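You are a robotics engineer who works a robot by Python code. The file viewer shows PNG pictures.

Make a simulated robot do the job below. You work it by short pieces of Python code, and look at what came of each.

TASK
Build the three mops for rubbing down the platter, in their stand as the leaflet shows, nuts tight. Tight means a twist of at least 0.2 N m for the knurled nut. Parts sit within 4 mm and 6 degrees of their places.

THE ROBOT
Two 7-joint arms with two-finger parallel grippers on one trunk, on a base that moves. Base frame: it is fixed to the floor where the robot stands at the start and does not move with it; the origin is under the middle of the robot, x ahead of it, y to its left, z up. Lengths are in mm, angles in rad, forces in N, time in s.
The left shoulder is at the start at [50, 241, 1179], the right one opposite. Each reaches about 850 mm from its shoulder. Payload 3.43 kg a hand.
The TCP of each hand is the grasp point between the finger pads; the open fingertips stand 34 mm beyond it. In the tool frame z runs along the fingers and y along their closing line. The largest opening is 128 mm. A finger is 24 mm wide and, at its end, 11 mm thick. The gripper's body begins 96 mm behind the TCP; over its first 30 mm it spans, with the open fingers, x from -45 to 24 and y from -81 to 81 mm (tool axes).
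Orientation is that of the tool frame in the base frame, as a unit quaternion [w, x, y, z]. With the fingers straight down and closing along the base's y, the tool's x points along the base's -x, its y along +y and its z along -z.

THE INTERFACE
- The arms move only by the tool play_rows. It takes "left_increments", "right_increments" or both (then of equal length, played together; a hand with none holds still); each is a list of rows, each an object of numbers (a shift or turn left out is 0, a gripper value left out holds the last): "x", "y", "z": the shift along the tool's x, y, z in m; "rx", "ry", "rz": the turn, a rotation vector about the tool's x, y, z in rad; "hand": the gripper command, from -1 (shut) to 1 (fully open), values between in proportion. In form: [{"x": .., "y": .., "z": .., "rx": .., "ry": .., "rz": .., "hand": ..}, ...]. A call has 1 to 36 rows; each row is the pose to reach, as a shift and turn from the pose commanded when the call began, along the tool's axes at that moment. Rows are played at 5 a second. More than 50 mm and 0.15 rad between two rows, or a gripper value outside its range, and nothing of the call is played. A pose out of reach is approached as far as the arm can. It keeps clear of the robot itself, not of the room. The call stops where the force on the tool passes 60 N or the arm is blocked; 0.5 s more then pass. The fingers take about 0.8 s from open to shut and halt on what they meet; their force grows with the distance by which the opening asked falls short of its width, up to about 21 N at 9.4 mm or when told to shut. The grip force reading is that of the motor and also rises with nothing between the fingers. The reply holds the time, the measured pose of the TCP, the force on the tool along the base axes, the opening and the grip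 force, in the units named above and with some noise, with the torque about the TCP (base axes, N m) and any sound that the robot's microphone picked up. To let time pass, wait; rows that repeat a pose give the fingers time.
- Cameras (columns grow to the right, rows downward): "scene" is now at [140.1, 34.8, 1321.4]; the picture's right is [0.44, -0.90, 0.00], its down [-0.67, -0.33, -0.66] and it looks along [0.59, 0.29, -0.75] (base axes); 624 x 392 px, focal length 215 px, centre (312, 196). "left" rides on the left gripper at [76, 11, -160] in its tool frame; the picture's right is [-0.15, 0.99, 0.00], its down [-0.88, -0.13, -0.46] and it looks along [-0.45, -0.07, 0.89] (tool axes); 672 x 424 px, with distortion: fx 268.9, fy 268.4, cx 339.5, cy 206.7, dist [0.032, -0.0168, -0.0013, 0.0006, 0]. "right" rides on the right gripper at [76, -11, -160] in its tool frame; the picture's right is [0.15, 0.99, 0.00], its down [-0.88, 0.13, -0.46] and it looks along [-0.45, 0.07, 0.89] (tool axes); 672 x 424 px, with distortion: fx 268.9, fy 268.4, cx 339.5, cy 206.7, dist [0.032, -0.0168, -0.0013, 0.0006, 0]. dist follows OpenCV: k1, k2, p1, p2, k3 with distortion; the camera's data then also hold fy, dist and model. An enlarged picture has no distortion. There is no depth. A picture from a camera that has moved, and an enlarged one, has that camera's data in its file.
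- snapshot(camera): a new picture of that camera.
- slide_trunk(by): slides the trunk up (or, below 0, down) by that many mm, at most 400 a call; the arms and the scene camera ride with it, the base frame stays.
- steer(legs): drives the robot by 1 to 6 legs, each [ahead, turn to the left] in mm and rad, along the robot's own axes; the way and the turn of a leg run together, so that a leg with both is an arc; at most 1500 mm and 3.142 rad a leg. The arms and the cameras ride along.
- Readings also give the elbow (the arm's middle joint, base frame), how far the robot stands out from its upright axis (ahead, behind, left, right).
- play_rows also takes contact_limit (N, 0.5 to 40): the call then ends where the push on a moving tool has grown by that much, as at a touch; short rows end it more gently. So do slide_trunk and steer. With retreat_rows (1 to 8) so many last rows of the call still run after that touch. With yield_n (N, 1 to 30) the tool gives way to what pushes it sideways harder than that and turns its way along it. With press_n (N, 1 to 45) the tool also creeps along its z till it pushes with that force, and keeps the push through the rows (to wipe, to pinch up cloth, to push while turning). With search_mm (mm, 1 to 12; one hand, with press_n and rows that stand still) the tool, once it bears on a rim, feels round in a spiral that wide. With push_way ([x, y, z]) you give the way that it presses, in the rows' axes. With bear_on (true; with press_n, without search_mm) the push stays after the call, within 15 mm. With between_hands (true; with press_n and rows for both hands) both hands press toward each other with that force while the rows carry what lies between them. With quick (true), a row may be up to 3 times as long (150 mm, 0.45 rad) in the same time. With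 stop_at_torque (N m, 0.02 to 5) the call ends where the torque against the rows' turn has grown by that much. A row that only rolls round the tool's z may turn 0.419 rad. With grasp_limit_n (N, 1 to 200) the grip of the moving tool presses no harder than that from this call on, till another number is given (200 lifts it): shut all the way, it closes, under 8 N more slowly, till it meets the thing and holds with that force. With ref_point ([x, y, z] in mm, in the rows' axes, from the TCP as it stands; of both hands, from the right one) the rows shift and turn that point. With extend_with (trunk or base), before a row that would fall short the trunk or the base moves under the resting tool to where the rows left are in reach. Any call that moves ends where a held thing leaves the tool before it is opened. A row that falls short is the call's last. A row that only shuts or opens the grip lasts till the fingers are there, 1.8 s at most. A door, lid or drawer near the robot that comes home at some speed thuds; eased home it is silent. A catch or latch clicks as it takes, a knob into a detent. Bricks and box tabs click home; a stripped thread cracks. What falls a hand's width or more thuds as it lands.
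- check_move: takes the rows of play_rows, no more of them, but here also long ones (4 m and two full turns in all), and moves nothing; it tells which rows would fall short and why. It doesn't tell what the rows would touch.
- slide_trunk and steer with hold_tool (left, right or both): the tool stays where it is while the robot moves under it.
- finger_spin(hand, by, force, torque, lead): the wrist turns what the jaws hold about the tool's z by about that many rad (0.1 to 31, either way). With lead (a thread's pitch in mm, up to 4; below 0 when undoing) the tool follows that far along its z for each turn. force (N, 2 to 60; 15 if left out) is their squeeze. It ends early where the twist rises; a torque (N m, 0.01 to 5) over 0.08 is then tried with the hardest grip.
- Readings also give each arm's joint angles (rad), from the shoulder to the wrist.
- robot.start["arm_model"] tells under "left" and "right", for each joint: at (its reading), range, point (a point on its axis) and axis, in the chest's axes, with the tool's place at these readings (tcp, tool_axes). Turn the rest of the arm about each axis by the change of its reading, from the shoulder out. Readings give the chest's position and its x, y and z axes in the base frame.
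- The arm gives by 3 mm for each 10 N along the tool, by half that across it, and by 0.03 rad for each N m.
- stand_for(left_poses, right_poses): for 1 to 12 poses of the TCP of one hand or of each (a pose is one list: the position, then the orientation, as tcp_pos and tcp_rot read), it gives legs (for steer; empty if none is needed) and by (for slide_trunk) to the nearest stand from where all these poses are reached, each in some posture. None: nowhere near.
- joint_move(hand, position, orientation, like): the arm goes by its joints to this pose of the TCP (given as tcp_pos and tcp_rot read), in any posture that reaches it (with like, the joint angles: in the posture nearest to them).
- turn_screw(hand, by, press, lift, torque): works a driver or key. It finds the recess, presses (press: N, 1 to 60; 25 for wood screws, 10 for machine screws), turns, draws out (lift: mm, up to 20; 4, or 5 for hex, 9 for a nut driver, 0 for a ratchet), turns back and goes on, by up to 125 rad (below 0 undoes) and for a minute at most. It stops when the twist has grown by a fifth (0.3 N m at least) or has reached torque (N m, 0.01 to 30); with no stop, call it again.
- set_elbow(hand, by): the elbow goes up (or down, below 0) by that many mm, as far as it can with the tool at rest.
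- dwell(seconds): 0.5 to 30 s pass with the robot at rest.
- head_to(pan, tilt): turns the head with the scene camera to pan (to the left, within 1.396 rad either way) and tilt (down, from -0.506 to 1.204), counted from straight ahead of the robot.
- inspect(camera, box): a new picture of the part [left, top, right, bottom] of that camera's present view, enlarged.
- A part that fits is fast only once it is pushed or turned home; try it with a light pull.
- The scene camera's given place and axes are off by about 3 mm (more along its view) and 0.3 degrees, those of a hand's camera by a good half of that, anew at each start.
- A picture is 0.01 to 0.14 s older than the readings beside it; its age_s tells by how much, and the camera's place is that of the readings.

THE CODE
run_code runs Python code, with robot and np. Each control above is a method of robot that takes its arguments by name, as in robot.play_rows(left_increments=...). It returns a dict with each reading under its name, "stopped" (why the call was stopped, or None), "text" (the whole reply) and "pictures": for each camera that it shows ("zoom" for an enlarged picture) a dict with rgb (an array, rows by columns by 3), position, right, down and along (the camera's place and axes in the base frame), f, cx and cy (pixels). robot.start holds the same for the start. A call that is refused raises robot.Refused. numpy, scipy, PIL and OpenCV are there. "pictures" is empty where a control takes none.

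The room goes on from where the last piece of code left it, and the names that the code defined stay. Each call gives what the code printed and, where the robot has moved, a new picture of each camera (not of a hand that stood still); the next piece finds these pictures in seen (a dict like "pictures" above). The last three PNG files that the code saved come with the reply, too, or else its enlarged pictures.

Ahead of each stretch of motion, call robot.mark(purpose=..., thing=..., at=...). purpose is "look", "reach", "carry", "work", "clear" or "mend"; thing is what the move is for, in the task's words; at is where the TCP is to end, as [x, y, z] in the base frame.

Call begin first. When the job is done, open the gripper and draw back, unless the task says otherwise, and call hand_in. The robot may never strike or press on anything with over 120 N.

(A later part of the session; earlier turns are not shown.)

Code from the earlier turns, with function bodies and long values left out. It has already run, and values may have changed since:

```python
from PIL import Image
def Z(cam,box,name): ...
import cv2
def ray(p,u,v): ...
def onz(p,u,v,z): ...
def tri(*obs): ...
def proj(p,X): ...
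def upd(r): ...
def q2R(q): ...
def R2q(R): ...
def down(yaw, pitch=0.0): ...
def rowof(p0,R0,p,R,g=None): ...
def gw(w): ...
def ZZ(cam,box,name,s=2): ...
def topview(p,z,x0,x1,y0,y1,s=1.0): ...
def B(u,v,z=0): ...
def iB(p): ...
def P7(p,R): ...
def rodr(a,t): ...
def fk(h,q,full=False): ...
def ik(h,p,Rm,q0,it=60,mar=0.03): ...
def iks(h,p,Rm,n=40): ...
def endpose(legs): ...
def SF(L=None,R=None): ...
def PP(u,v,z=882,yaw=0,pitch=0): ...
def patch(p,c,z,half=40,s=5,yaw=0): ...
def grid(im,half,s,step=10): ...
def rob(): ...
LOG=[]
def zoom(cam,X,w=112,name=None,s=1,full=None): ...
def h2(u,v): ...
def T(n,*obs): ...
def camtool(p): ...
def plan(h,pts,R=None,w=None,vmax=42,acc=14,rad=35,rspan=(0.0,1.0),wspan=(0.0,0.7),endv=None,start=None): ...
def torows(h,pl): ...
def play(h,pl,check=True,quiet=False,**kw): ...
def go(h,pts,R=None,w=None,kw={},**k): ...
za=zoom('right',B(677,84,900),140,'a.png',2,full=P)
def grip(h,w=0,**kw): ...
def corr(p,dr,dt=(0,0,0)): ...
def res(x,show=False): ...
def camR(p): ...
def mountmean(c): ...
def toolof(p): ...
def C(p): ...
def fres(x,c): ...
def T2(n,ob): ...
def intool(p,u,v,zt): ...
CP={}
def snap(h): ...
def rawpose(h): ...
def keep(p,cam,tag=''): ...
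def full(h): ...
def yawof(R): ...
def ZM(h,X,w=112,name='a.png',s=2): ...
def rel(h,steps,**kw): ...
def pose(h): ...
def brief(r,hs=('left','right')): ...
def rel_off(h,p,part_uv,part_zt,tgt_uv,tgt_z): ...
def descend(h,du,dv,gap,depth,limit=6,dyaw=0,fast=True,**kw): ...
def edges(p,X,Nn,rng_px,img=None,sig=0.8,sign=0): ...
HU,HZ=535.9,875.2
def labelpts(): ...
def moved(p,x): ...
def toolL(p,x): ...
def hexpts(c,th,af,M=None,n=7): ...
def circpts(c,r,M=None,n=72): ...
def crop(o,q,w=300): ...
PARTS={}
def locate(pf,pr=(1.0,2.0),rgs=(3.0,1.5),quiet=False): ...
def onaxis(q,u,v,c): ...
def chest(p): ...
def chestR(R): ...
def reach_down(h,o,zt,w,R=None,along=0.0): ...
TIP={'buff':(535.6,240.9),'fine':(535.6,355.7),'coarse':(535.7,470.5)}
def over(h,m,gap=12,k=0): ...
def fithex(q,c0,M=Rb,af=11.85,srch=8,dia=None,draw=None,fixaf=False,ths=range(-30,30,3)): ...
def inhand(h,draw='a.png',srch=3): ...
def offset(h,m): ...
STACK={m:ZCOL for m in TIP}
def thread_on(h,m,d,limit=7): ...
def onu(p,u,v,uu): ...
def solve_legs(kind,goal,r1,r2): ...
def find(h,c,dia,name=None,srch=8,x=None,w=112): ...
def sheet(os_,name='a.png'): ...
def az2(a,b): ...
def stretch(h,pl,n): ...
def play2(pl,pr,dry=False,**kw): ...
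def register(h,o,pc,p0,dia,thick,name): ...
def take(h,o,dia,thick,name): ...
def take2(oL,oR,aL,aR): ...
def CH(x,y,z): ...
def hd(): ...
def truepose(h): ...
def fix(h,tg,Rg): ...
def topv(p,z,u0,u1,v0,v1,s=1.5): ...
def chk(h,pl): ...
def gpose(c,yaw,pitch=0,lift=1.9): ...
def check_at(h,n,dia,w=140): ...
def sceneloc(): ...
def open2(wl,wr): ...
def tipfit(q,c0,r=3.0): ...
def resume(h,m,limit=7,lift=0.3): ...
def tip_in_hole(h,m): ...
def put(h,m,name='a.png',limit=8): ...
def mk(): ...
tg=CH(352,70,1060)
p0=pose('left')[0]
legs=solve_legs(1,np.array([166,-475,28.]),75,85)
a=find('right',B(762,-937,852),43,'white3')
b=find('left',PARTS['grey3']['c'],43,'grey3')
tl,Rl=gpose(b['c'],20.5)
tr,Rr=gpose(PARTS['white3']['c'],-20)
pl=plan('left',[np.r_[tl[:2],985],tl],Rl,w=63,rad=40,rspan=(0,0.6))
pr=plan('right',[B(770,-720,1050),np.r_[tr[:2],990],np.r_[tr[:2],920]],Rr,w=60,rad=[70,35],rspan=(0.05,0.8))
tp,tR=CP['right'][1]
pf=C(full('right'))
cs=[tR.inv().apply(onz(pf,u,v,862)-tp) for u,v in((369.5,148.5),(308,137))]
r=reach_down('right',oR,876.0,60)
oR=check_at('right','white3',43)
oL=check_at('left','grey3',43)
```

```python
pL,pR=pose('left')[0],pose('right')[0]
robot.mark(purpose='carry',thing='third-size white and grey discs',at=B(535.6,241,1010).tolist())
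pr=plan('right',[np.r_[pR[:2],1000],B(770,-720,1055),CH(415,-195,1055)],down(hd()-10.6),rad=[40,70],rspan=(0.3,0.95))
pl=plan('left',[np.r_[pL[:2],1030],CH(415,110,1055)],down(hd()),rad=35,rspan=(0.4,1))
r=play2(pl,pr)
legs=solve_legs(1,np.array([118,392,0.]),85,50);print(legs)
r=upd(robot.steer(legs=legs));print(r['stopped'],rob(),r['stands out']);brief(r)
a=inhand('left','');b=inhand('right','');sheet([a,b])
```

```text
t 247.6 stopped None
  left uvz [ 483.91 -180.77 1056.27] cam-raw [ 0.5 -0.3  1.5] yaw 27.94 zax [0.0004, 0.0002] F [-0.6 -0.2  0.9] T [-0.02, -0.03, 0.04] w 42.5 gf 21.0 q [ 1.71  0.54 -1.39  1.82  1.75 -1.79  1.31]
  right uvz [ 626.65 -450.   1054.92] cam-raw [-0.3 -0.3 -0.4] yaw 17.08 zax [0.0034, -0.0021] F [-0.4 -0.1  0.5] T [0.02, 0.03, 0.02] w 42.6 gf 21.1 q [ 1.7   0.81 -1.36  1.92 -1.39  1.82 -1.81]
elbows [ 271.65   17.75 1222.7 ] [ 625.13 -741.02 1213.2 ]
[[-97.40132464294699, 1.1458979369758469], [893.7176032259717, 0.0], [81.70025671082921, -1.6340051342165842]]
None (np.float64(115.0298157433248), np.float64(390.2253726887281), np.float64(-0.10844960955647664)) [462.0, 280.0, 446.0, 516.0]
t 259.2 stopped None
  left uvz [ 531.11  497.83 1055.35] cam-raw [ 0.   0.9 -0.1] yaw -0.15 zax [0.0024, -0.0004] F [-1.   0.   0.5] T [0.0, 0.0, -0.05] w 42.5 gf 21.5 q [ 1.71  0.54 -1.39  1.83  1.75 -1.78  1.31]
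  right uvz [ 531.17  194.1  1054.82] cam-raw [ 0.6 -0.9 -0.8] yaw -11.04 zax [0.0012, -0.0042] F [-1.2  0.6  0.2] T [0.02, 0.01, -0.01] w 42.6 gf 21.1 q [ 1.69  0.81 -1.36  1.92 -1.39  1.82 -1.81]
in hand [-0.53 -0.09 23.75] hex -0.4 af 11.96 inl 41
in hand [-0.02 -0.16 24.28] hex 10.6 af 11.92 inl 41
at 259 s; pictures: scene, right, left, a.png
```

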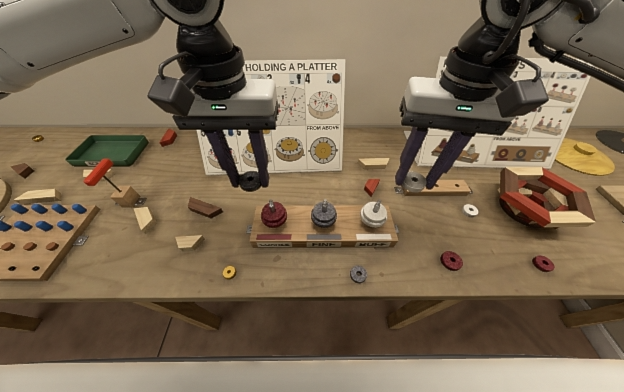

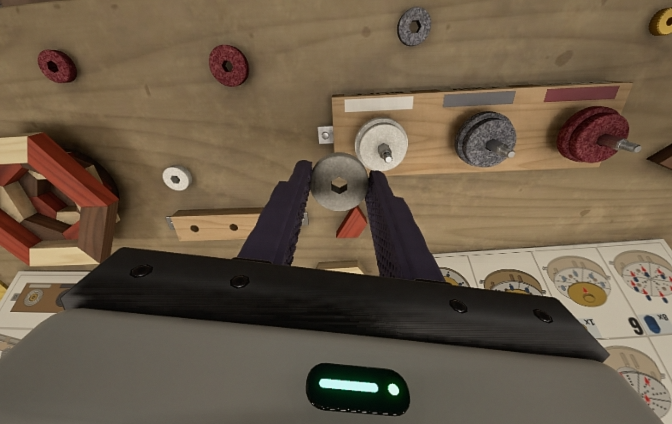

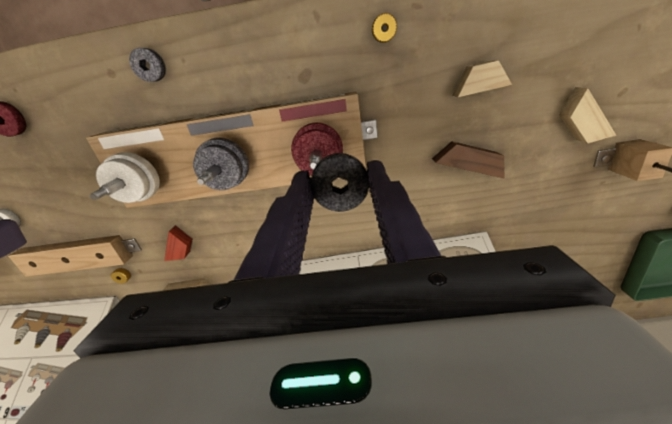

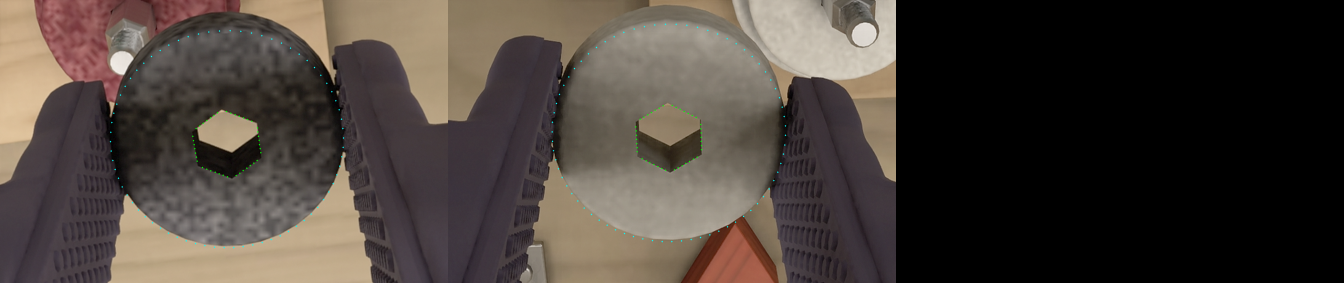

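```python
x=locate(full('right'),(1.5,4))
for n,dia in(('red3',43),('red4',35),('white4',35),('grey4',35)):
    o=find('right',PARTS[n]['c'],dia,n,x=x)
    if o['inl']>=38:PARTS[n]=o
tg,Rg=fix('right',*over('right','buff'))
robot.mark(purpose='carry',thing='third-size white disc',at=tg.tolist())
r=go('right',[tg+[0,0,20],tg],Rg,vmax=25,acc=10,rad=18)
e=put('right','buff')
```

```text
locate [0.02 0.97 0.56] mrad [-1.46  0.47  1.75] inl 156 rms 0.13
red3 right [450.13  64.97 852.  ] hex 21.3 af 11.90 inl 42
red4 right [ 442.43 -141.75  852.  ] hex -14.2 af 11.87 inl 42
white4 right [589.01 -43.17 852.  ] hex 21.4 af 11.89 inl 42
grey4 right [420.61 281.95 852.  ] hex -29.1 af 11.87 inl 42
t 260.8 stopped None
  right uvz [ 534.84  241.02 1010.09] cam-raw [ 0.5 -0.8 -1.8] yaw -10.47 zax [0.0008, 0.0033] F [-0.7 -0.1 -0.3] T [-0.03, 0.01, 0.02] w 42.6 gf 21.2 q [ 1.61  0.69 -1.41  1.91 -1.48  1.73 -1.73]
in hand [-0.02 -0.16 24.28] hex 10.6 af 11.92 inl 40
locate [0.52 0.81 0.96] mrad [-1.68 -0.33  0.58] inl 156 rms 0.16
part [535.65 241.07 985.9 ] offset du -0.05 dv -0.17 gap 11.9 dyaw -0.2 tilt [-0.005, -0.0]
in hand [-0.04 -0.15 24.28] hex 10.4 af 11.88 inl 41
tip [535.6  241.07 962.  ] tip - hole [-0.18  0.89  0.34] r 3.02 inl 30
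>> ["stopped in row 8 (right hand): the force on the tool changed by as much as was asked; the commanded pose now lies on the row's line, as far along as the tool got"]
t 264.8 stopped stopped in row 8 (right hand): the force on the tool changed by as much as was asked; the commanded pose now lies on the row's line, as far along as the tool got
  right uvz [534.36 240.86 960.84] cam-raw [ 1.1 -1.1 -0.9] yaw -10.93 zax [-0.0008, 0.0016] F [ 0.1 -0.   1.4] T [-0.02, 0.0, -0.02] w 42.6 gf 21.4 q [ 1.52  0.7  -1.46  1.93 -1.58  1.65 -1.72]
bottom above its seat by 1.6
at 265 s; pictures: scene, right, a.png
```

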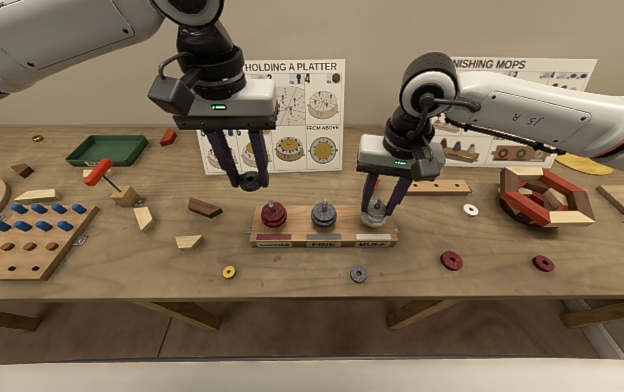

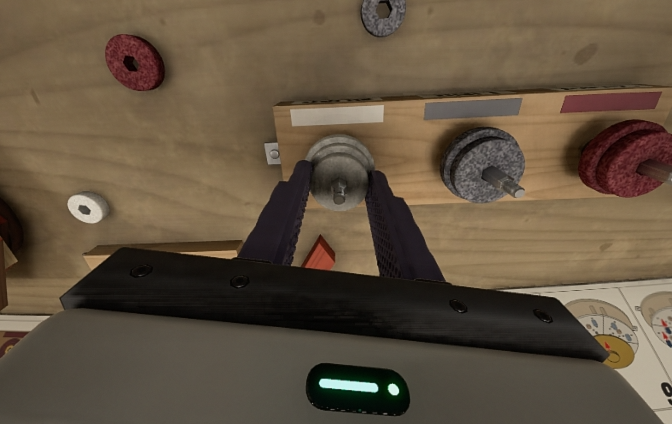

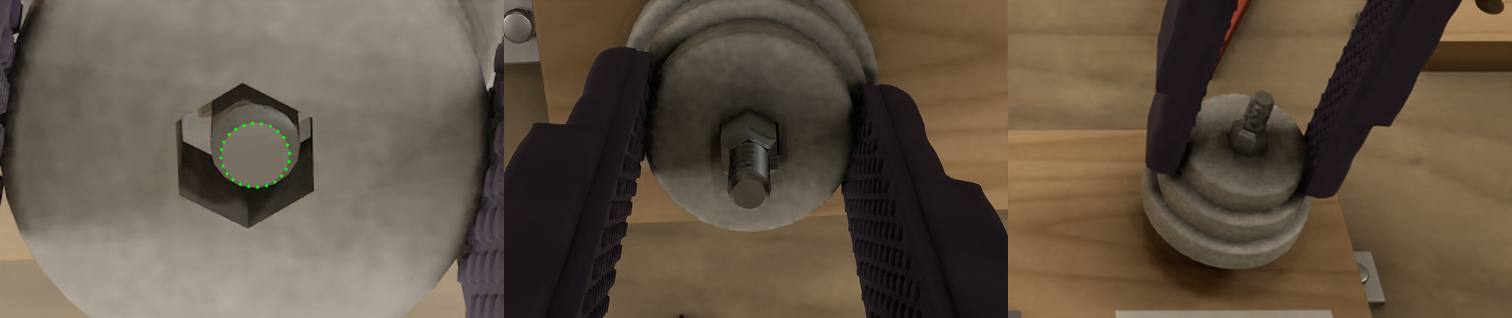

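```python
STACK['buff']+=12
tr,Rr=gpose(PARTS['red3']['c'],21.2)
def mk():
    pR=pose('right')[0];tl,Rl=fix('left',*over('left','fine'))
    return plan('left',[tl+[0,0,28],tl],Rl,vmax=25,acc=10,rad=25),plan('right',[np.r_[pR[:2],1020],np.r_[tr[:2],1000],tr],Rr,w=63,rad=[25,50],rspan=(0.2,0.7),wspan=(0.3,1))
play2(*mk(),dry=True)
robot.mark(purpose='clear',thing='third-size white disc',at=B(535,241,1020).tolist())
grip('right',60)
robot.mark(purpose='reach',thing='third-size red disc',at=tr.tolist())
r=play2(*mk())
oR=check_at('right','red3',43)
zb3=ZM('left',B(*TIP['buff'],925),112,'c.png',2);xb3=locate(full('left'),(1.5,4))
```

```text
12 every row is in reach
t 265.6 stopped None
  right uvz [534.34 240.85 960.83] cam-raw [ 1.1 -1.1 -0.9] yaw -10.93 zax [-0.0009, 0.0016] F [ 0.1 -0.2  0.1] T [-0.01, 0.01, 0.01] w 60.4 gf 0.1 q [ 1.52  0.7  -1.46  1.93 -1.58  1.66 -1.72]
t 268.4 stopped None
  left uvz [ 534.76  357.09 1009.93] cam-raw [-0.4  0.6  2.5] yaw 0.34 zax [-0.0015, -0.0074] F [ 0.7 -0.2 -0.1] T [-0.01, -0.03, 0.03] w 42.5 gf 21.0 q [ 1.66  0.12 -1.48  1.55  1.66 -1.67  1.44]
  right uvz [451.67  65.74 875.32] cam-raw [-0.  -0.1  0.4] yaw 21.47 zax [-0.0023, 0.0006] F [-0.6 -0.6  0.4] T [-0.04, -0.01, -0.01] w 63.3 gf 0.1 q [ 1.26  1.36 -1.5   2.22 -1.76  1.43 -2.64]
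elbows [ 473.53  652.09 1209.4 ] [ 248.02 -152.19 1158.9 ]
red3 right [449.53  64.66 852.  ] hex 21.1 af 11.94 inl 42
  in tool [ 2.32 -0.19 23.55] hex to hand -0.4
locate [ 0.36 -0.58 -1.76] mrad [ 0.27 -0.24 -1.94] inl 156 rms 0.10
at 268 s; pictures: scene, right, left, b.png, c.png
```

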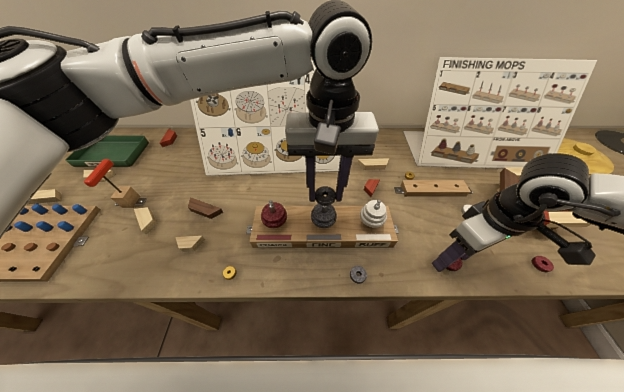

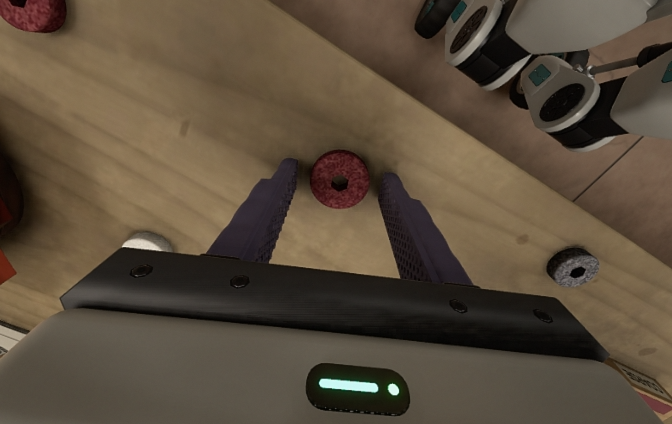

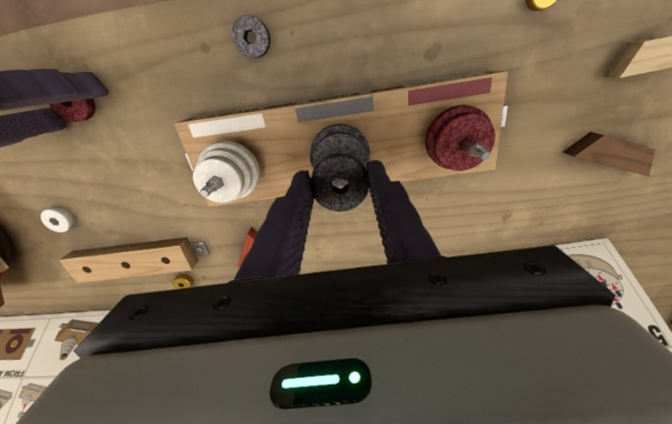

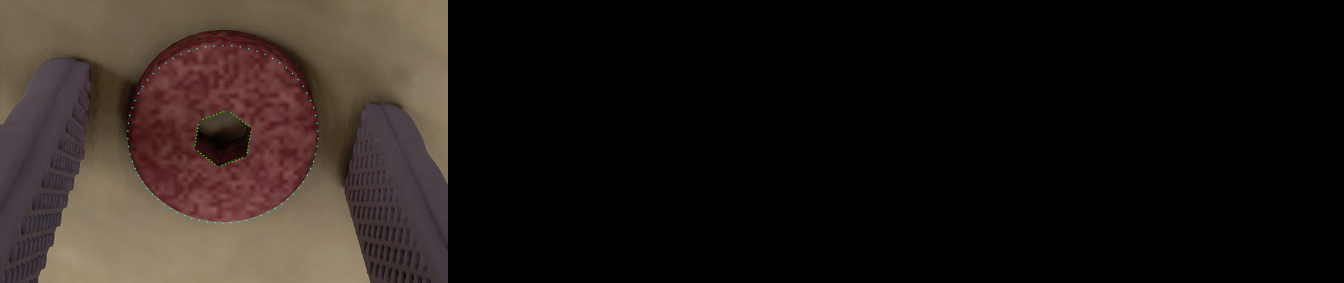

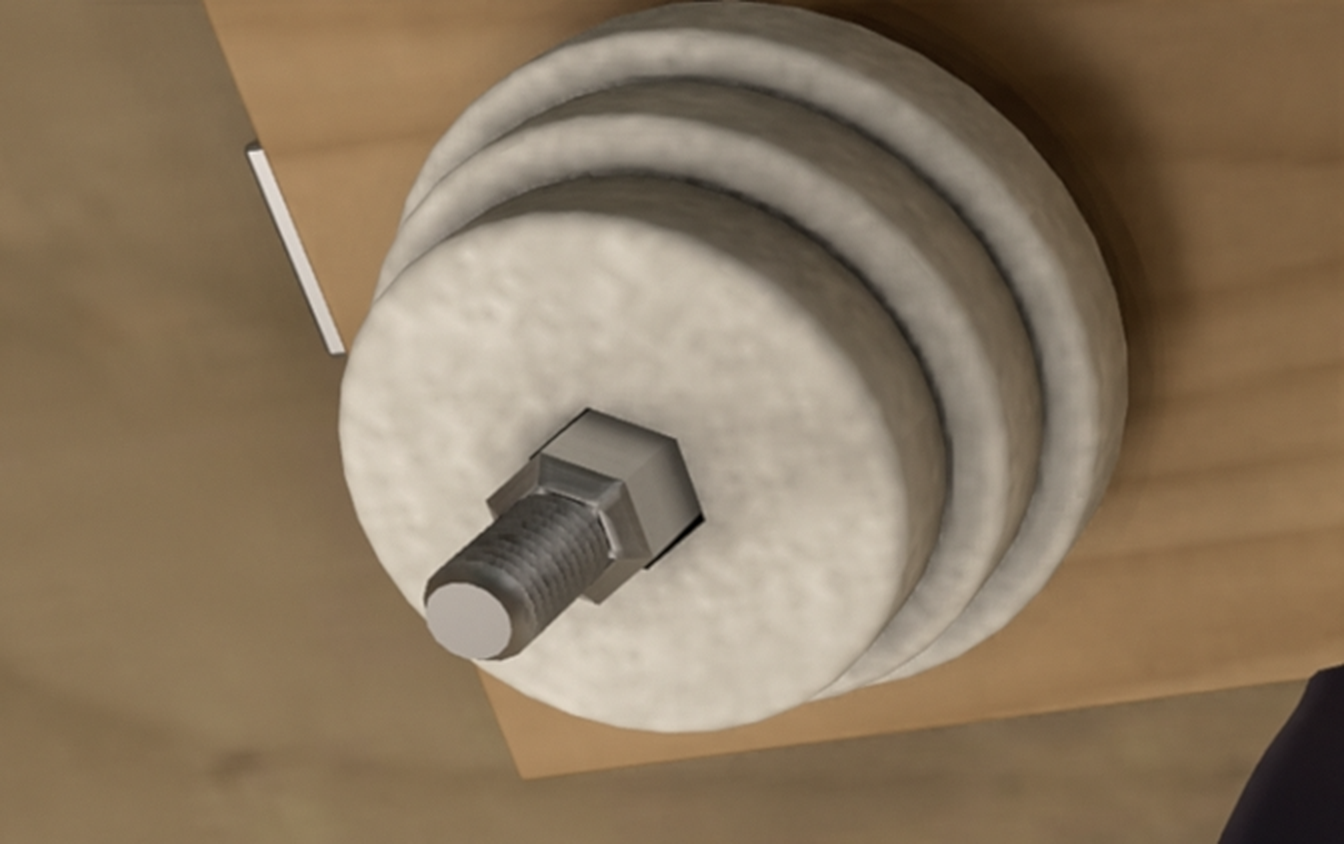

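```python
q=moved(C(zb3),xb3);print([onaxis(q,*h2(u,v),B(HU-0.3+a,240.9+b,0)) for u,v,a,b in((589,408,-6.87,0),(677,440,-3.43,5.95),(705,520,3.43,5.95))])
assert oR['ok'];take('right',oR,43,12,'red3')
robot.mark(purpose='carry',thing='third-size grey disc',at=B(535.6,355.7,960).tolist())
e=put('left','fine')
```

```text
[array([529.4 , 241.27, 935.92]), array([532.82, 247.24, 936.16]), array([539.53, 247.18, 936.23])]
t 269.7 stopped None
  right uvz [451.7   65.77 875.61] cam-raw [ 0.1 -0.   0.4] yaw 21.46 zax [-0.0018, 0.0007] F [0.4 0.1 0.8] T [-0.02, 0.03, 0.02] w 42.8 gf 21.4 q [ 1.26  1.36 -1.5   2.22 -1.76  1.42 -2.64]
in hand [ 2.49 -0.13 23.47] hex -0.3 af 11.93 inl 42
in hand [-0.56 -0.09 23.75] hex -0.3 af 11.95 inl 41
locate [ 0.5  -0.54 -1.86] mrad [ 0.26 -0.32 -1.77] inl 156 rms 0.09
part [535.55 356.45 985.88] offset du 0.05 dv -0.75 gap 11.9 dyaw 0.0 tilt [-0.0, 0.005]
in hand [-0.6  -0.1  23.75] hex -0.6 af 11.89 inl 40
tip [535.97 355.95 962.  ] tip - hole [0.58 0.57 0.24] r 2.96 inl 37
>> ["stopped in row 8 (left hand): the force on the tool changed by as much as was asked; the commanded pose now lies on the row's line, as far along as the tool got"]
t 273.7 stopped stopped in row 8 (left hand): the force on the tool changed by as much as was asked; the commanded pose now lies on the row's line, as far along as the tool got
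  left uvz [535.52 356.43 960.96] cam-raw [-0.2  0.6  1.3] yaw 0.42 zax [-0.001, 0.0026] F [-0.4 -0.2  0.5] T [-0.01, -0.02, 0.0] w 42.5 gf 21.3 q [ 1.58  0.12 -1.54  1.56  1.58 -1.61  1.44]
bottom above its seat by 0.7
at 274 s; pictures: scene, right, left, a.png
```

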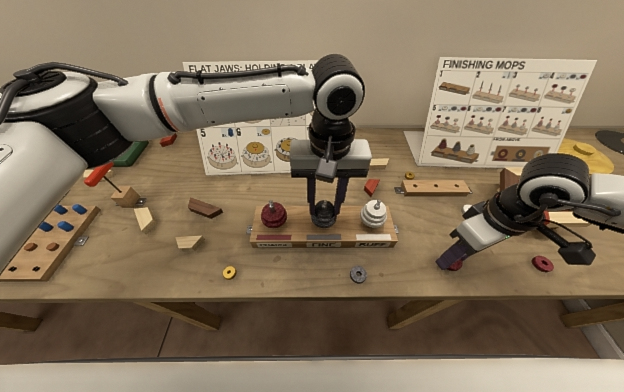

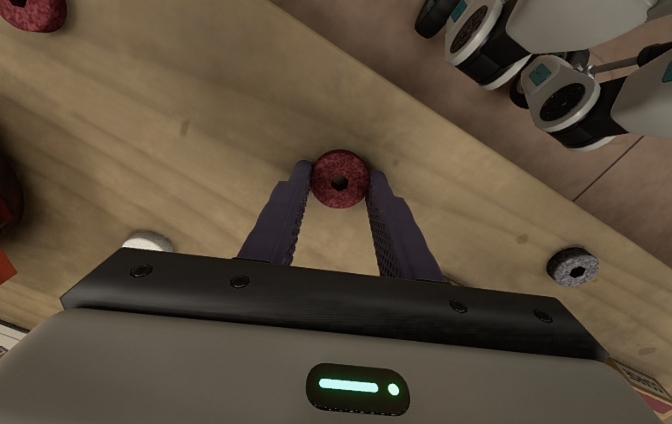

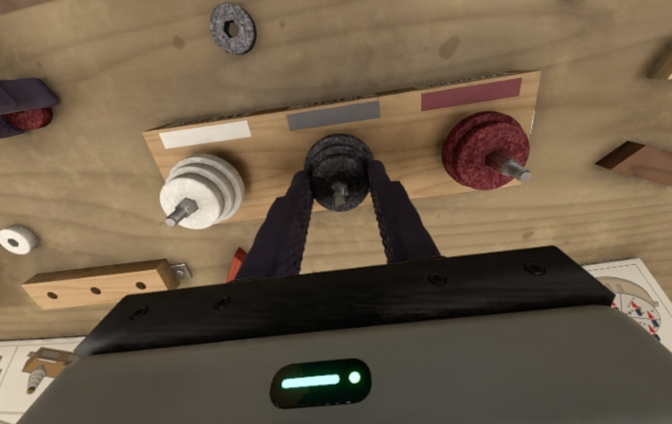

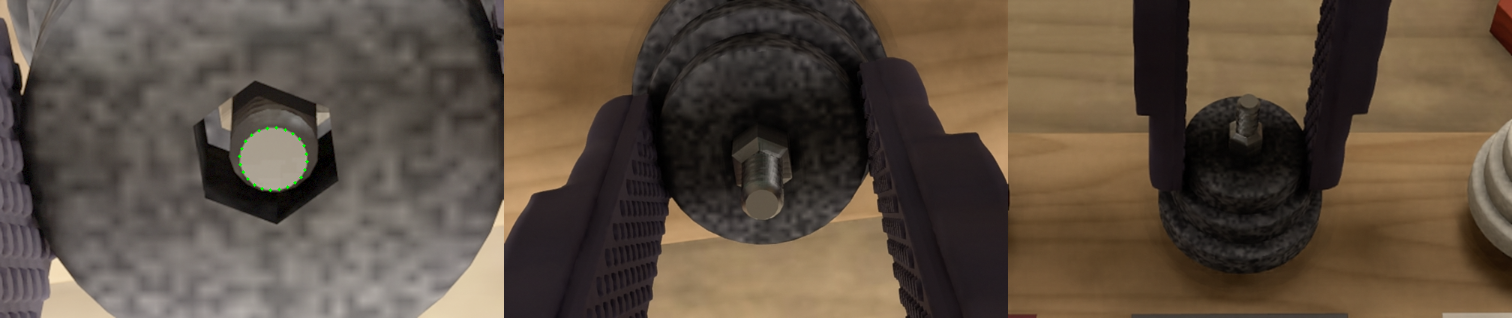

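```python
STACK['fine']+=12
robot.mark(purpose='clear',thing='third-size grey disc',at=B(525,715,1040).tolist())
grip('left',58);pL,pR=pose('left')[0],pose('right')[0]
tr,Rr=over('right','coarse')
robot.mark(purpose='carry',thing='third-size red disc',at=tr.tolist())
pl=plan('left',[np.r_[pL[:2],1030],B(525,715,1040)],down(13),rad=25)
pr=plan('right',[np.r_[pR[:2],1025],tr+B(-8,-30,22),tr],Rr,rad=[55,14],rspan=(0.1,0.7))
r=play2(pl,pr)
e=put('right','coarse')
```

```text
t 274.2 stopped None
  left uvz [535.44 356.45 960.92] cam-raw [-0.2  0.6  1.2] yaw 0.42 zax [-0.0009, 0.0026] F [-0.2  0.6  0. ] T [-0.01, -0.01, -0.02] w 58.0 gf 0.1 q [ 1.58  0.12 -1.54  1.56  1.58 -1.61  1.44]
t 278.0 stopped None
  left uvz [ 524.15  715.74 1037.18] cam-raw [-0.9  1.2  0.6] yaw 0.36 zax [0.0018, -0.0029] F [-0.1  0.   0.1] T [0.0, 0.02, 0.03] w 58.0 gf 0.0 q [ 1.59  1.16 -1.32  1.94  1.68 -1.81  0.8 ]
  right uvz [ 539.26  470.66 1008.62] cam-raw [ 0.2 -0.5 -1. ] yaw 0.41 zax [-0.0011, 0.0013] F [ 0.2 -0.3 -0.5] T [0.01, -0.05, 0.02] w 42.8 gf 20.6 q [ 1.62 -0.03 -1.46  1.39 -1.54  1.69 -1.73]
elbows [ 302.52  908.94 1197.5 ] [ 471.84  180.69 1208.9 ]
in hand [ 2.46 -0.14 23.47] hex -0.3 af 11.95 inl 42
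locate [0.   0.75 0.6 ] mrad [-4.28  1.17  0.91] inl 155 rms 0.14
part [536.64 470.33 985.14] offset du -0.94 dv 0.17 gap 11.1 dyaw -0.1 tilt [0.002, 0.005]
in hand [ 2.44 -0.14 23.47] hex -0.2 af 11.92 inl 39
tip [535.65 471.02 962.  ] tip - hole [ 0.49  0.78 -0.82] r 2.96 inl 37
>> ["stopped in row 9 (right hand): the force on the tool changed by as much as was asked; the commanded pose now lies on the row's line, as far along as the tool got"]
t 282.0 stopped stopped in row 9 (right hand): the force on the tool changed by as much as was asked; the commanded pose now lies on the row's line, as far along as the tool got
  right uvz [538.75 470.89 960.49] cam-raw [-0.3 -0.7  1. ] yaw -0.05 zax [-0.0011, 0.0002] F [0.  0.9 1.7] T [0.02, 0.03, 0.01] w 42.8 gf 21.2 q [ 1.55 -0.02 -1.52  1.4  -1.6   1.62 -1.72]
bottom above its seat by 1.1
at 282 s; pictures: scene, right, left, a.png
```

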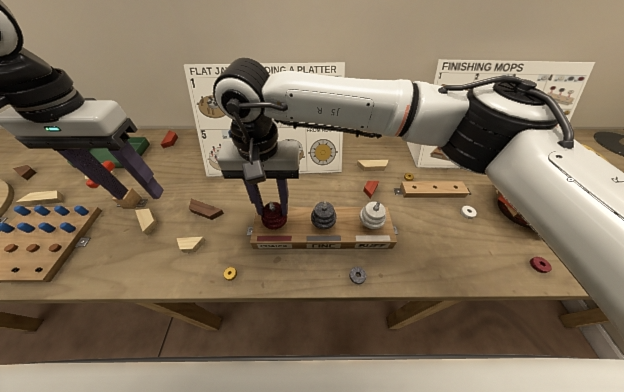

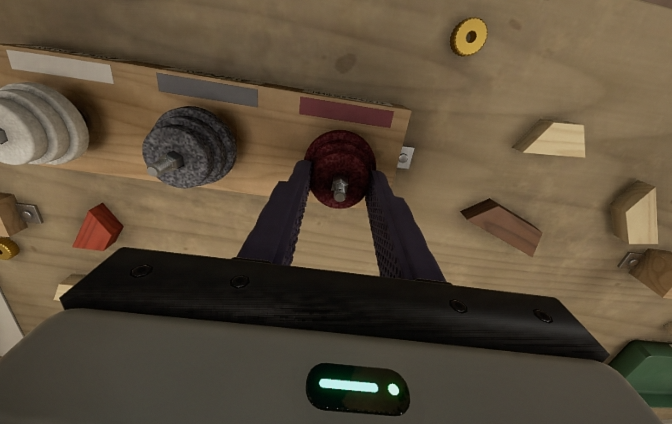

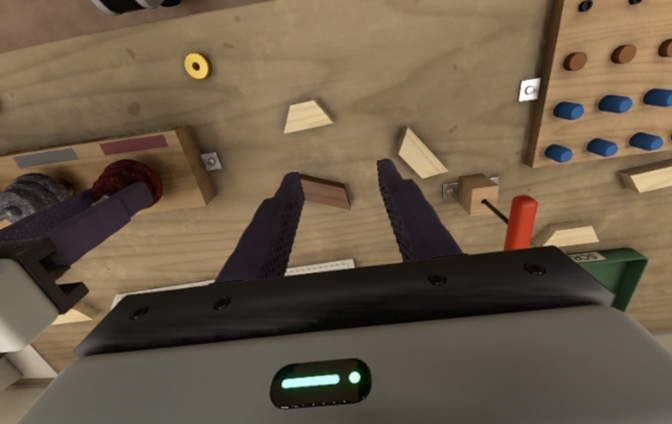

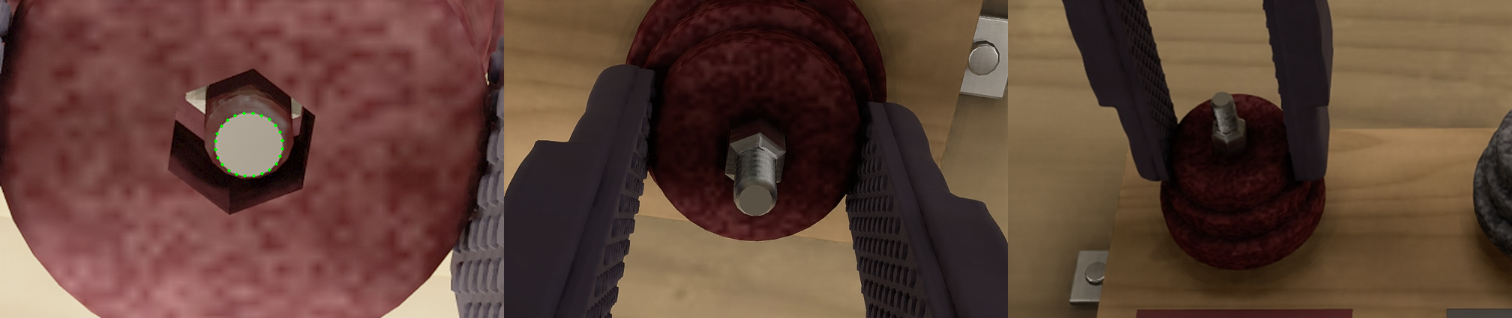

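```python
STACK['coarse']+=12
def release(h,w,thing,up=1020):
    p=pose(h)[0];robot.mark(purpose='clear',thing=thing,at=[float(p[0]),float(p[1]),float(up)]);r=upd(robot.play_rows(**{h+'_increments':[dict(hand=gw(w))]}))
def fetch(h,n,dia,yaw,thing,wopen,wrel,prev,zup=1020):
    tg,Rg=gpose(PARTS[n]['c'],yaw)
    mk=lambda:plan(h,[np.r_[pose(h)[0][:2],zup],np.r_[tg[:2],zup-10],tg],Rg,w=wopen,rad=[22,50],rspan=(0.2,0.7),wspan=(0.3,1))
    assert chk(h,mk());release(h,wrel,prev)
    robot.mark(purpose='reach',thing=thing,at=tg.tolist());play(h,mk());return check_at(h,n,dia)
def bring(h,m,thing):
    p=pose(h)[0];tg,Rg=over(h,m);d=(p-tg)[:2];d=d/np.linalg.norm(d)*24
    robot.mark(purpose='carry',thing=thing,at=tg.tolist())
    go(h,[np.r_[p[:2],1028],tg+[d[0],d[1],22],tg],Rg,rad=[50,13],rspan=(0.15,0.8))
oR=fetch('right','grey4',35,-29.1,'small grey disc',55,56,'third-size red disc')
if oR['ok']:
    take('right',oR,35,12,'grey4');bring('right','fine','small grey disc');e=put('right','fine')
```

```text
13 every row is in reach
t 285.6 stopped None
  right uvz [420.98 282.26 875.49] cam-raw [-0.4 -0.7 -0. ] yaw -29.15 zax [-0.0031, 0.0039] F [ 0.4 -0.7 -0.4] T [-0.02, -0.01, 0.02] w 54.7 gf 0.1 q [ 1.33  0.64 -1.63  2.26 -1.84  1.53 -1.  ]
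grey4 right [420.11 281.52 852.  ] hex -29.5 af 11.97 inl 42
  in tool [ 0.28 -0.74 23.48] hex to hand -0.3
t 286.3 stopped None
  right uvz [421.07 282.21 875.39] cam-raw [-0.4 -0.7 -0. ] yaw -29.15 zax [-0.0018, 0.0045] F [-0.2 -0.6 -0.3] T [0.03, 0.02, 0.01] w 34.9 gf 20.8 q [ 1.33  0.64 -1.63  2.26 -1.84  1.53 -1.  ]
in hand [ 0.33 -0.06 23.44] hex -0.4 af 11.99 inl 42
t 288.6 stopped None
  right uvz [ 534.25  356.38 1008.75] cam-raw [-1.3  1.8 -0.9] yaw 0.42 zax [-0.0055, -0.0029] F [-0.2 -0.6  0.7] T [-0.06, 0.01, -0.01] w 34.9 gf 20.9 q [ 1.61  0.33 -1.44  1.72 -1.5   1.71 -1.75]
in hand [ 0.31 -0.06 23.44] hex -0.4 af 12.04 inl 41
locate [1.04 0.26 0.25] mrad [-4.61 -0.06 -0.22] inl 156 rms 0.13
part [534.2  356.58 985.06] offset du 1.40 dv -0.88 gap 11.1 dyaw 0.0 tilt [0.003, 0.01]
in hand [ 0.29 -0.05 23.44] hex -0.2 af 12.00 inl 40
tip [535.7  356.05 962.  ] tip - hole [-0.49  0.87 -0.09] r 2.96 inl 37
>> ["stopped in row 6 (right hand): the force on the tool changed by as much as was asked; the commanded pose now lies on the row's line, as far along as the tool got"]
t 292.2 stopped stopped in row 6 (right hand): the force on the tool changed by as much as was asked; the commanded pose now lies on the row's line, as far along as the tool got
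  right uvz [536.91 357.56 971.05] cam-raw [ 1.2 -1.1 -0.5] yaw 0.31 zax [-0.0041, -0.0017] F [-0.5  0.2  1.3] T [-0.02, 0.01, -0.03] w 34.9 gf 21.1 q [ 1.55  0.34 -1.49  1.73 -1.57  1.66 -1.75]
bottom above its seat by 0.6
at 292 s; pictures: scene, right, b.png, a.png
```

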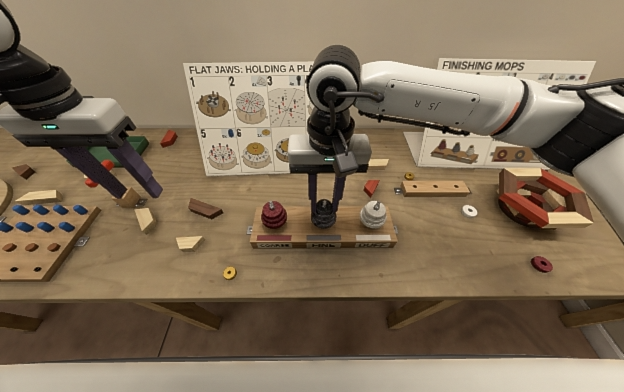

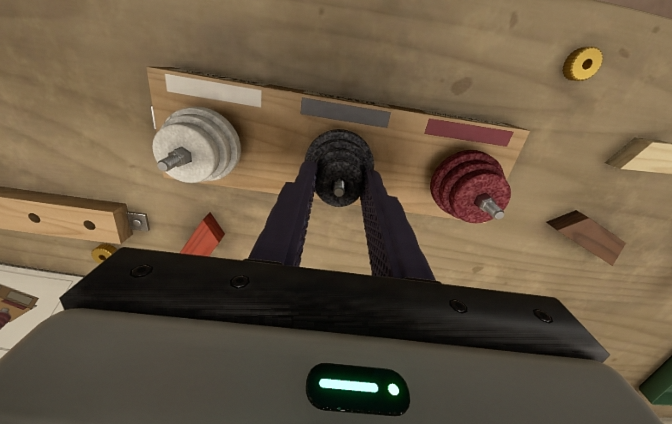

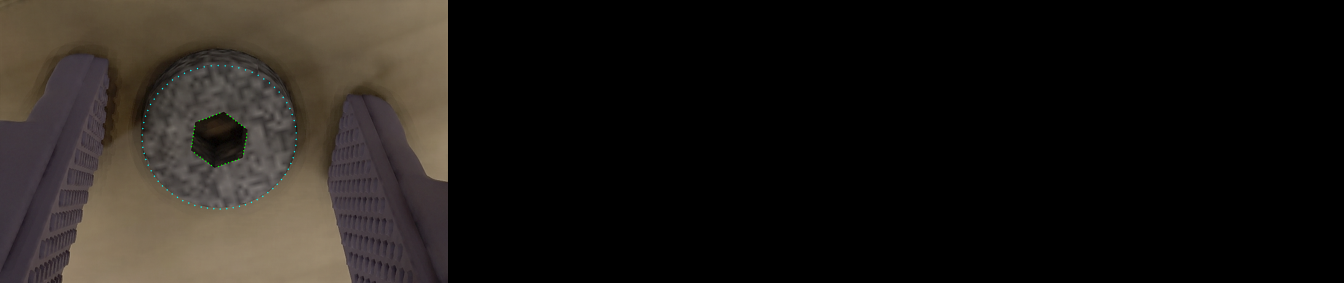

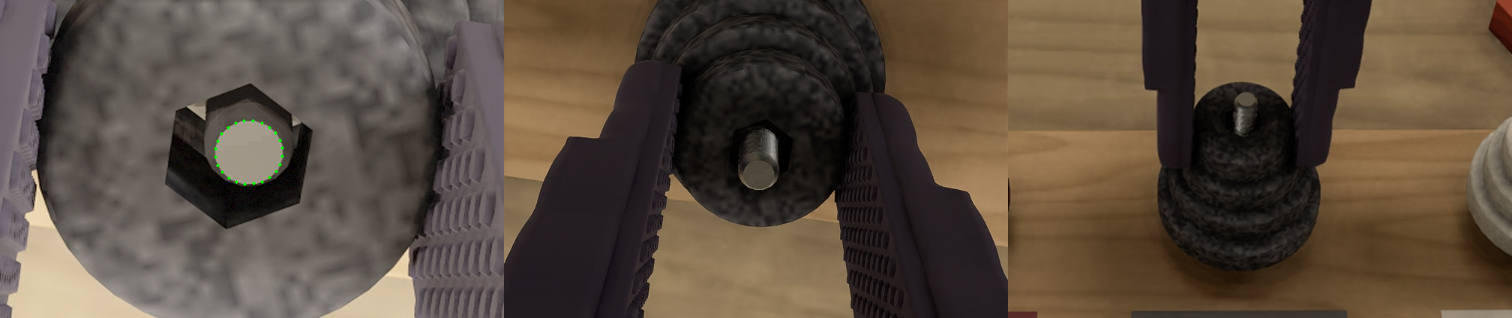

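```python
STACK['fine']+=12
oR=fetch('right','red4',35,-14.2,'small red disc',55,52,'small grey disc',zup=1028)
if oR['ok']:
    take('right',oR,35,12,'red4');bring('right','coarse','small red disc');e=put('right','coarse')
```

```text
20 every row is in reach
t 297.3 stopped None
  right uvz [ 444.24 -143.37  874.03] cam-raw [ 0.7  0.1 -0.5] yaw -14.12 zax [0.0035, 0.0043] F [0.7 0.  0.1] T [-0.03, -0.02, -0.03] w 54.8 gf 0.0 q [ 1.28  1.68 -1.54  1.8  -1.59  1.3  -2.77]
red4 right [ 442.07 -142.51  852.  ] hex -14.1 af 11.89 inl 42
  in tool [ 2.62  0.03 21.75] hex to hand -0.0
t 298.3 stopped None
  right uvz [ 444.15 -143.45  873.99] cam-raw [ 0.7  0.1 -0.4] yaw -14.11 zax [0.0036, 0.0042] F [ 0.5 -0.   0.2] T [-0.01, 0.0, 0.01] w 34.8 gf 21.0 q [ 1.28  1.68 -1.54  1.8  -1.59  1.3  -2.77]
in hand [ 2.37 -0.12 22.  ] hex -0.1 af 11.93 inl 42
t 303.1 stopped None
  right uvz [ 536.65  471.02 1006.66] cam-raw [ 1.  -1.3  1.1] yaw -0.03 zax [0.004, 0.0041] F [-0.2 -0.3  0.1] T [0.01, 0.03, -0.01] w 34.8 gf 21.0 q [ 1.62 -0.03 -1.46  1.4  -1.55  1.68 -1.71]
in hand [ 2.34 -0.12 22.  ] hex -0.1 af 11.94 inl 41
locate [-1.06  1.89 -0.3 ] mrad [-2.63  1.37  1.59] inl 156 rms 0.13
part [533.57 471.84 984.78] offset du 2.13 dv -1.34 gap 10.8 dyaw 0.0 tilt [0.0, 0.005]
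in hand [ 2.33 -0.12 22.  ] hex -0.1 af 11.92 inl 42
tip [535.79 471.   962.  ] tip - hole [-0.15  0.97 -0.33] r 2.96 inl 37
>> ["stopped in row 6 (right hand): the force on the tool changed by as much as was asked; the commanded pose now lies on the row's line, as far along as the tool got"]
t 306.5 stopped stopped in row 6 (right hand): the force on the tool changed by as much as was asked; the commanded pose now lies on the row's line, as far along as the tool got
  right uvz [537.73 471.46 971.47] cam-raw [ 0.8 -0.1  0.3] yaw 0.03 zax [0.0047, 0.0046] F [ 0.3 -0.8  2.1] T [0.04, -0.03, 0.0] w 34.8 gf 20.9 q [ 1.56 -0.02 -1.51  1.41 -1.59  1.63 -1.71]
bottom above its seat by 2.0
at 307 s; pictures: scene, right, b.png, a.png
```

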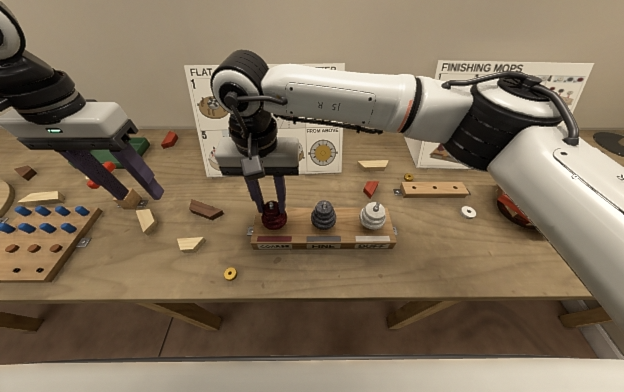

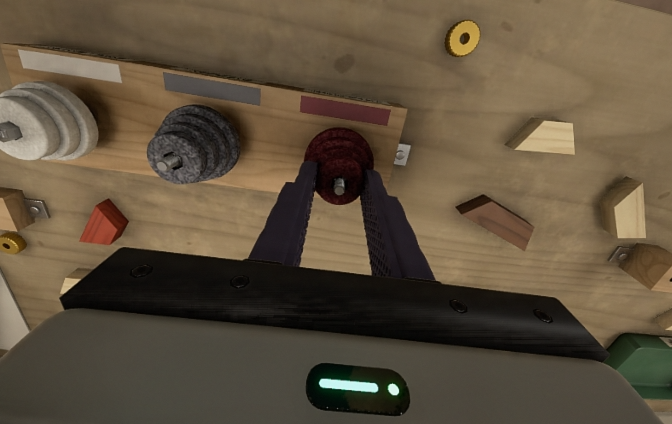

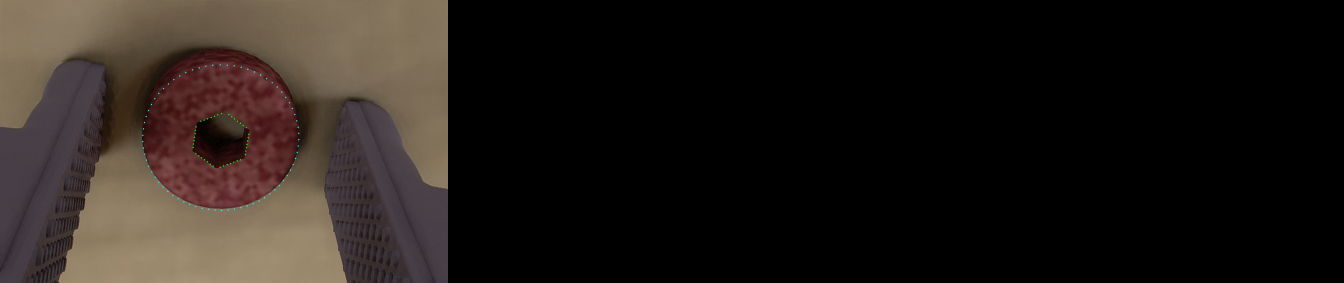

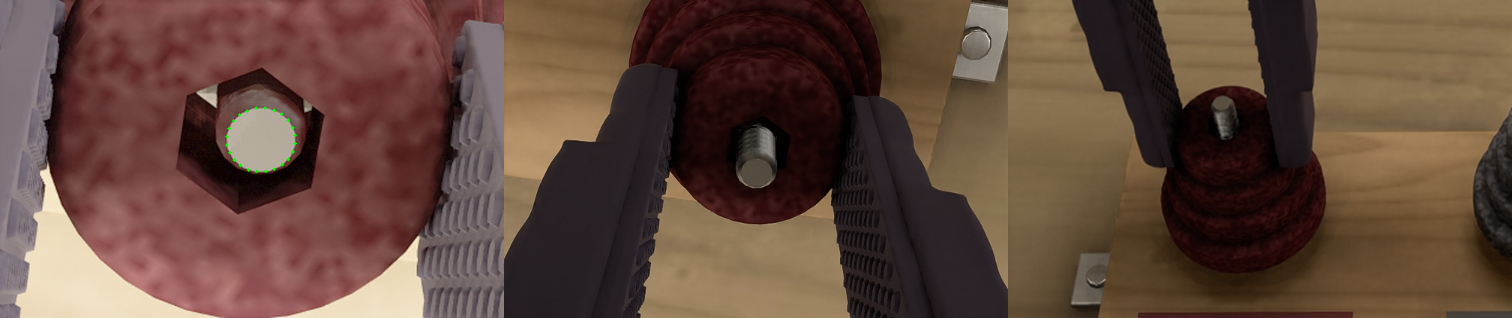

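```python
STACK['coarse']+=12
def fulls(cam,t):return [p for p in LOG if p['cam']==cam and 'dist' in p and p.get('t')==t][0]
pa,pb,pc_=fulls('right',46.9),fulls('right',57.5),fulls('right',34.2)
print(iB(tri((C(pa),255,62),(C(pb),160,168))[0]),iB(tri((C(pa),176,192),(C(pb),123,226))[0]))
ims=[topv(C(pa),z,480,740,-200,40,2.5) for z in(885,912)]
Image.fromarray(np.hstack(ims)).save('a.png')
def nutfit(q,c0,draw=None):
    """bore of a nut on its top plane"""
    q=dict(q);q['_up']=np.array([0,0,1.]);s=4;g=np.arange(-14,14.01,1/s);A,Bq=np.meshgrid(g,g,indexing='ij')
    uv=proj(q,c0+np.c_[A.ravel(),Bq.ravel(),0*A.ravel()]).astype(np.float32).reshape(A.shape+(2,))
    im=cv2.remap(q['rgb'],uv[...,0],uv[...,1],cv2.INTER_LINEAR).astype(np.float32);im=np.log(im+8)
    k=np.arange(-6,6.01,1/s);a,b=np.meshgrid(k,k,indexing='ij');d=np.hypot(a,b)-4.1;best=0
    for j in range(8):
        an=np.arctan2(b,a);K=(d/0.4*np.exp(-(d/0.4)**2/2)*(np.cos(an-j*np.pi/4)>0.92)).astype(np.float32);K-=(K!=0)*K.sum()/(K!=0).sum()
        best=best+np.sqrt(np.sqrt(sum(cv2.matchTemplate(im[...,c],K,cv2.TM_CCORR)**2 for c in range(3))))
    i,j=np.unravel_index(best.argmax(),best.shape);c,r,n=tipfit(q,c0+[g[i]+6,g[j]+6,0],4.1)
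    im=cv2.resize((255*(q['rgb']/255.)**0.7).astype(np.uint8),None,fx=2,fy=2,interpolation=cv2.INTER_CUBIC)
    for rr,col in((r,(0,255,0)),(14,(0,255,255))):
        for u,v in proj(q,circpts(c,rr,None,36)[0]):cv2.circle(im,(int(round(2*u+.5)),int(round(2*v+.5))),2,col,-1)
    return dict(c=c,r=r,inl=n,im=im)
x=locate(full('right'),(1.5,4));xl=locate(full('left'),(1.5,4));L=[]
zA=ZM('right',B(425,565,852),112,None);zB=ZM('left',B(425,565,852),112,None)
for zt in(851,852,853,854):
    a=nutfit(moved(C(zA),x),B(425,565,zt));b=nutfit(moved(C(zB),xl),B(425,565,zt));print(zt,iB(a['c']),a['r'],a['inl'],iB(b['c']),b['r'],b['inl'])
c=nutfit(C(za),B(721,80,852));print(iB(c['c']),c['r']);sheet([a,b,c],'b.png')
```

```text
[596.47 -98.78 891.12] [ 681.2  -145.75  915.31]
locate [-0.18  0.67  0.02] mrad [-2.26  1.22 -0.07] inl 154 rms 0.15
locate [ 1.66 -0.89 -0.27] mrad [ 0.6  -0.31 -2.44] inl 104 rms 0.13
851 [425.76 564.78 851.  ] 4.359755243904344 36 [425.5  564.71 851.  ] 4.346230967341354 36
852 [425.88 564.4  852.  ] 4.3439943366359595 36 [425.58 565.18 852.  ] 4.333491092879112 36
853 [426.01 564.02 853.  ] 4.3282509894304875 36 [425.65 565.64 853.  ] 4.320747074851373 36
854 [426.14 563.64 854.  ] 4.312491247602183 36 [425.72 566.11 854.  ] 4.3112494340280945 36
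[721.16  79.85 852.  ] 4.339591135965977
at 307 s; pictures: a.png, b.png
```

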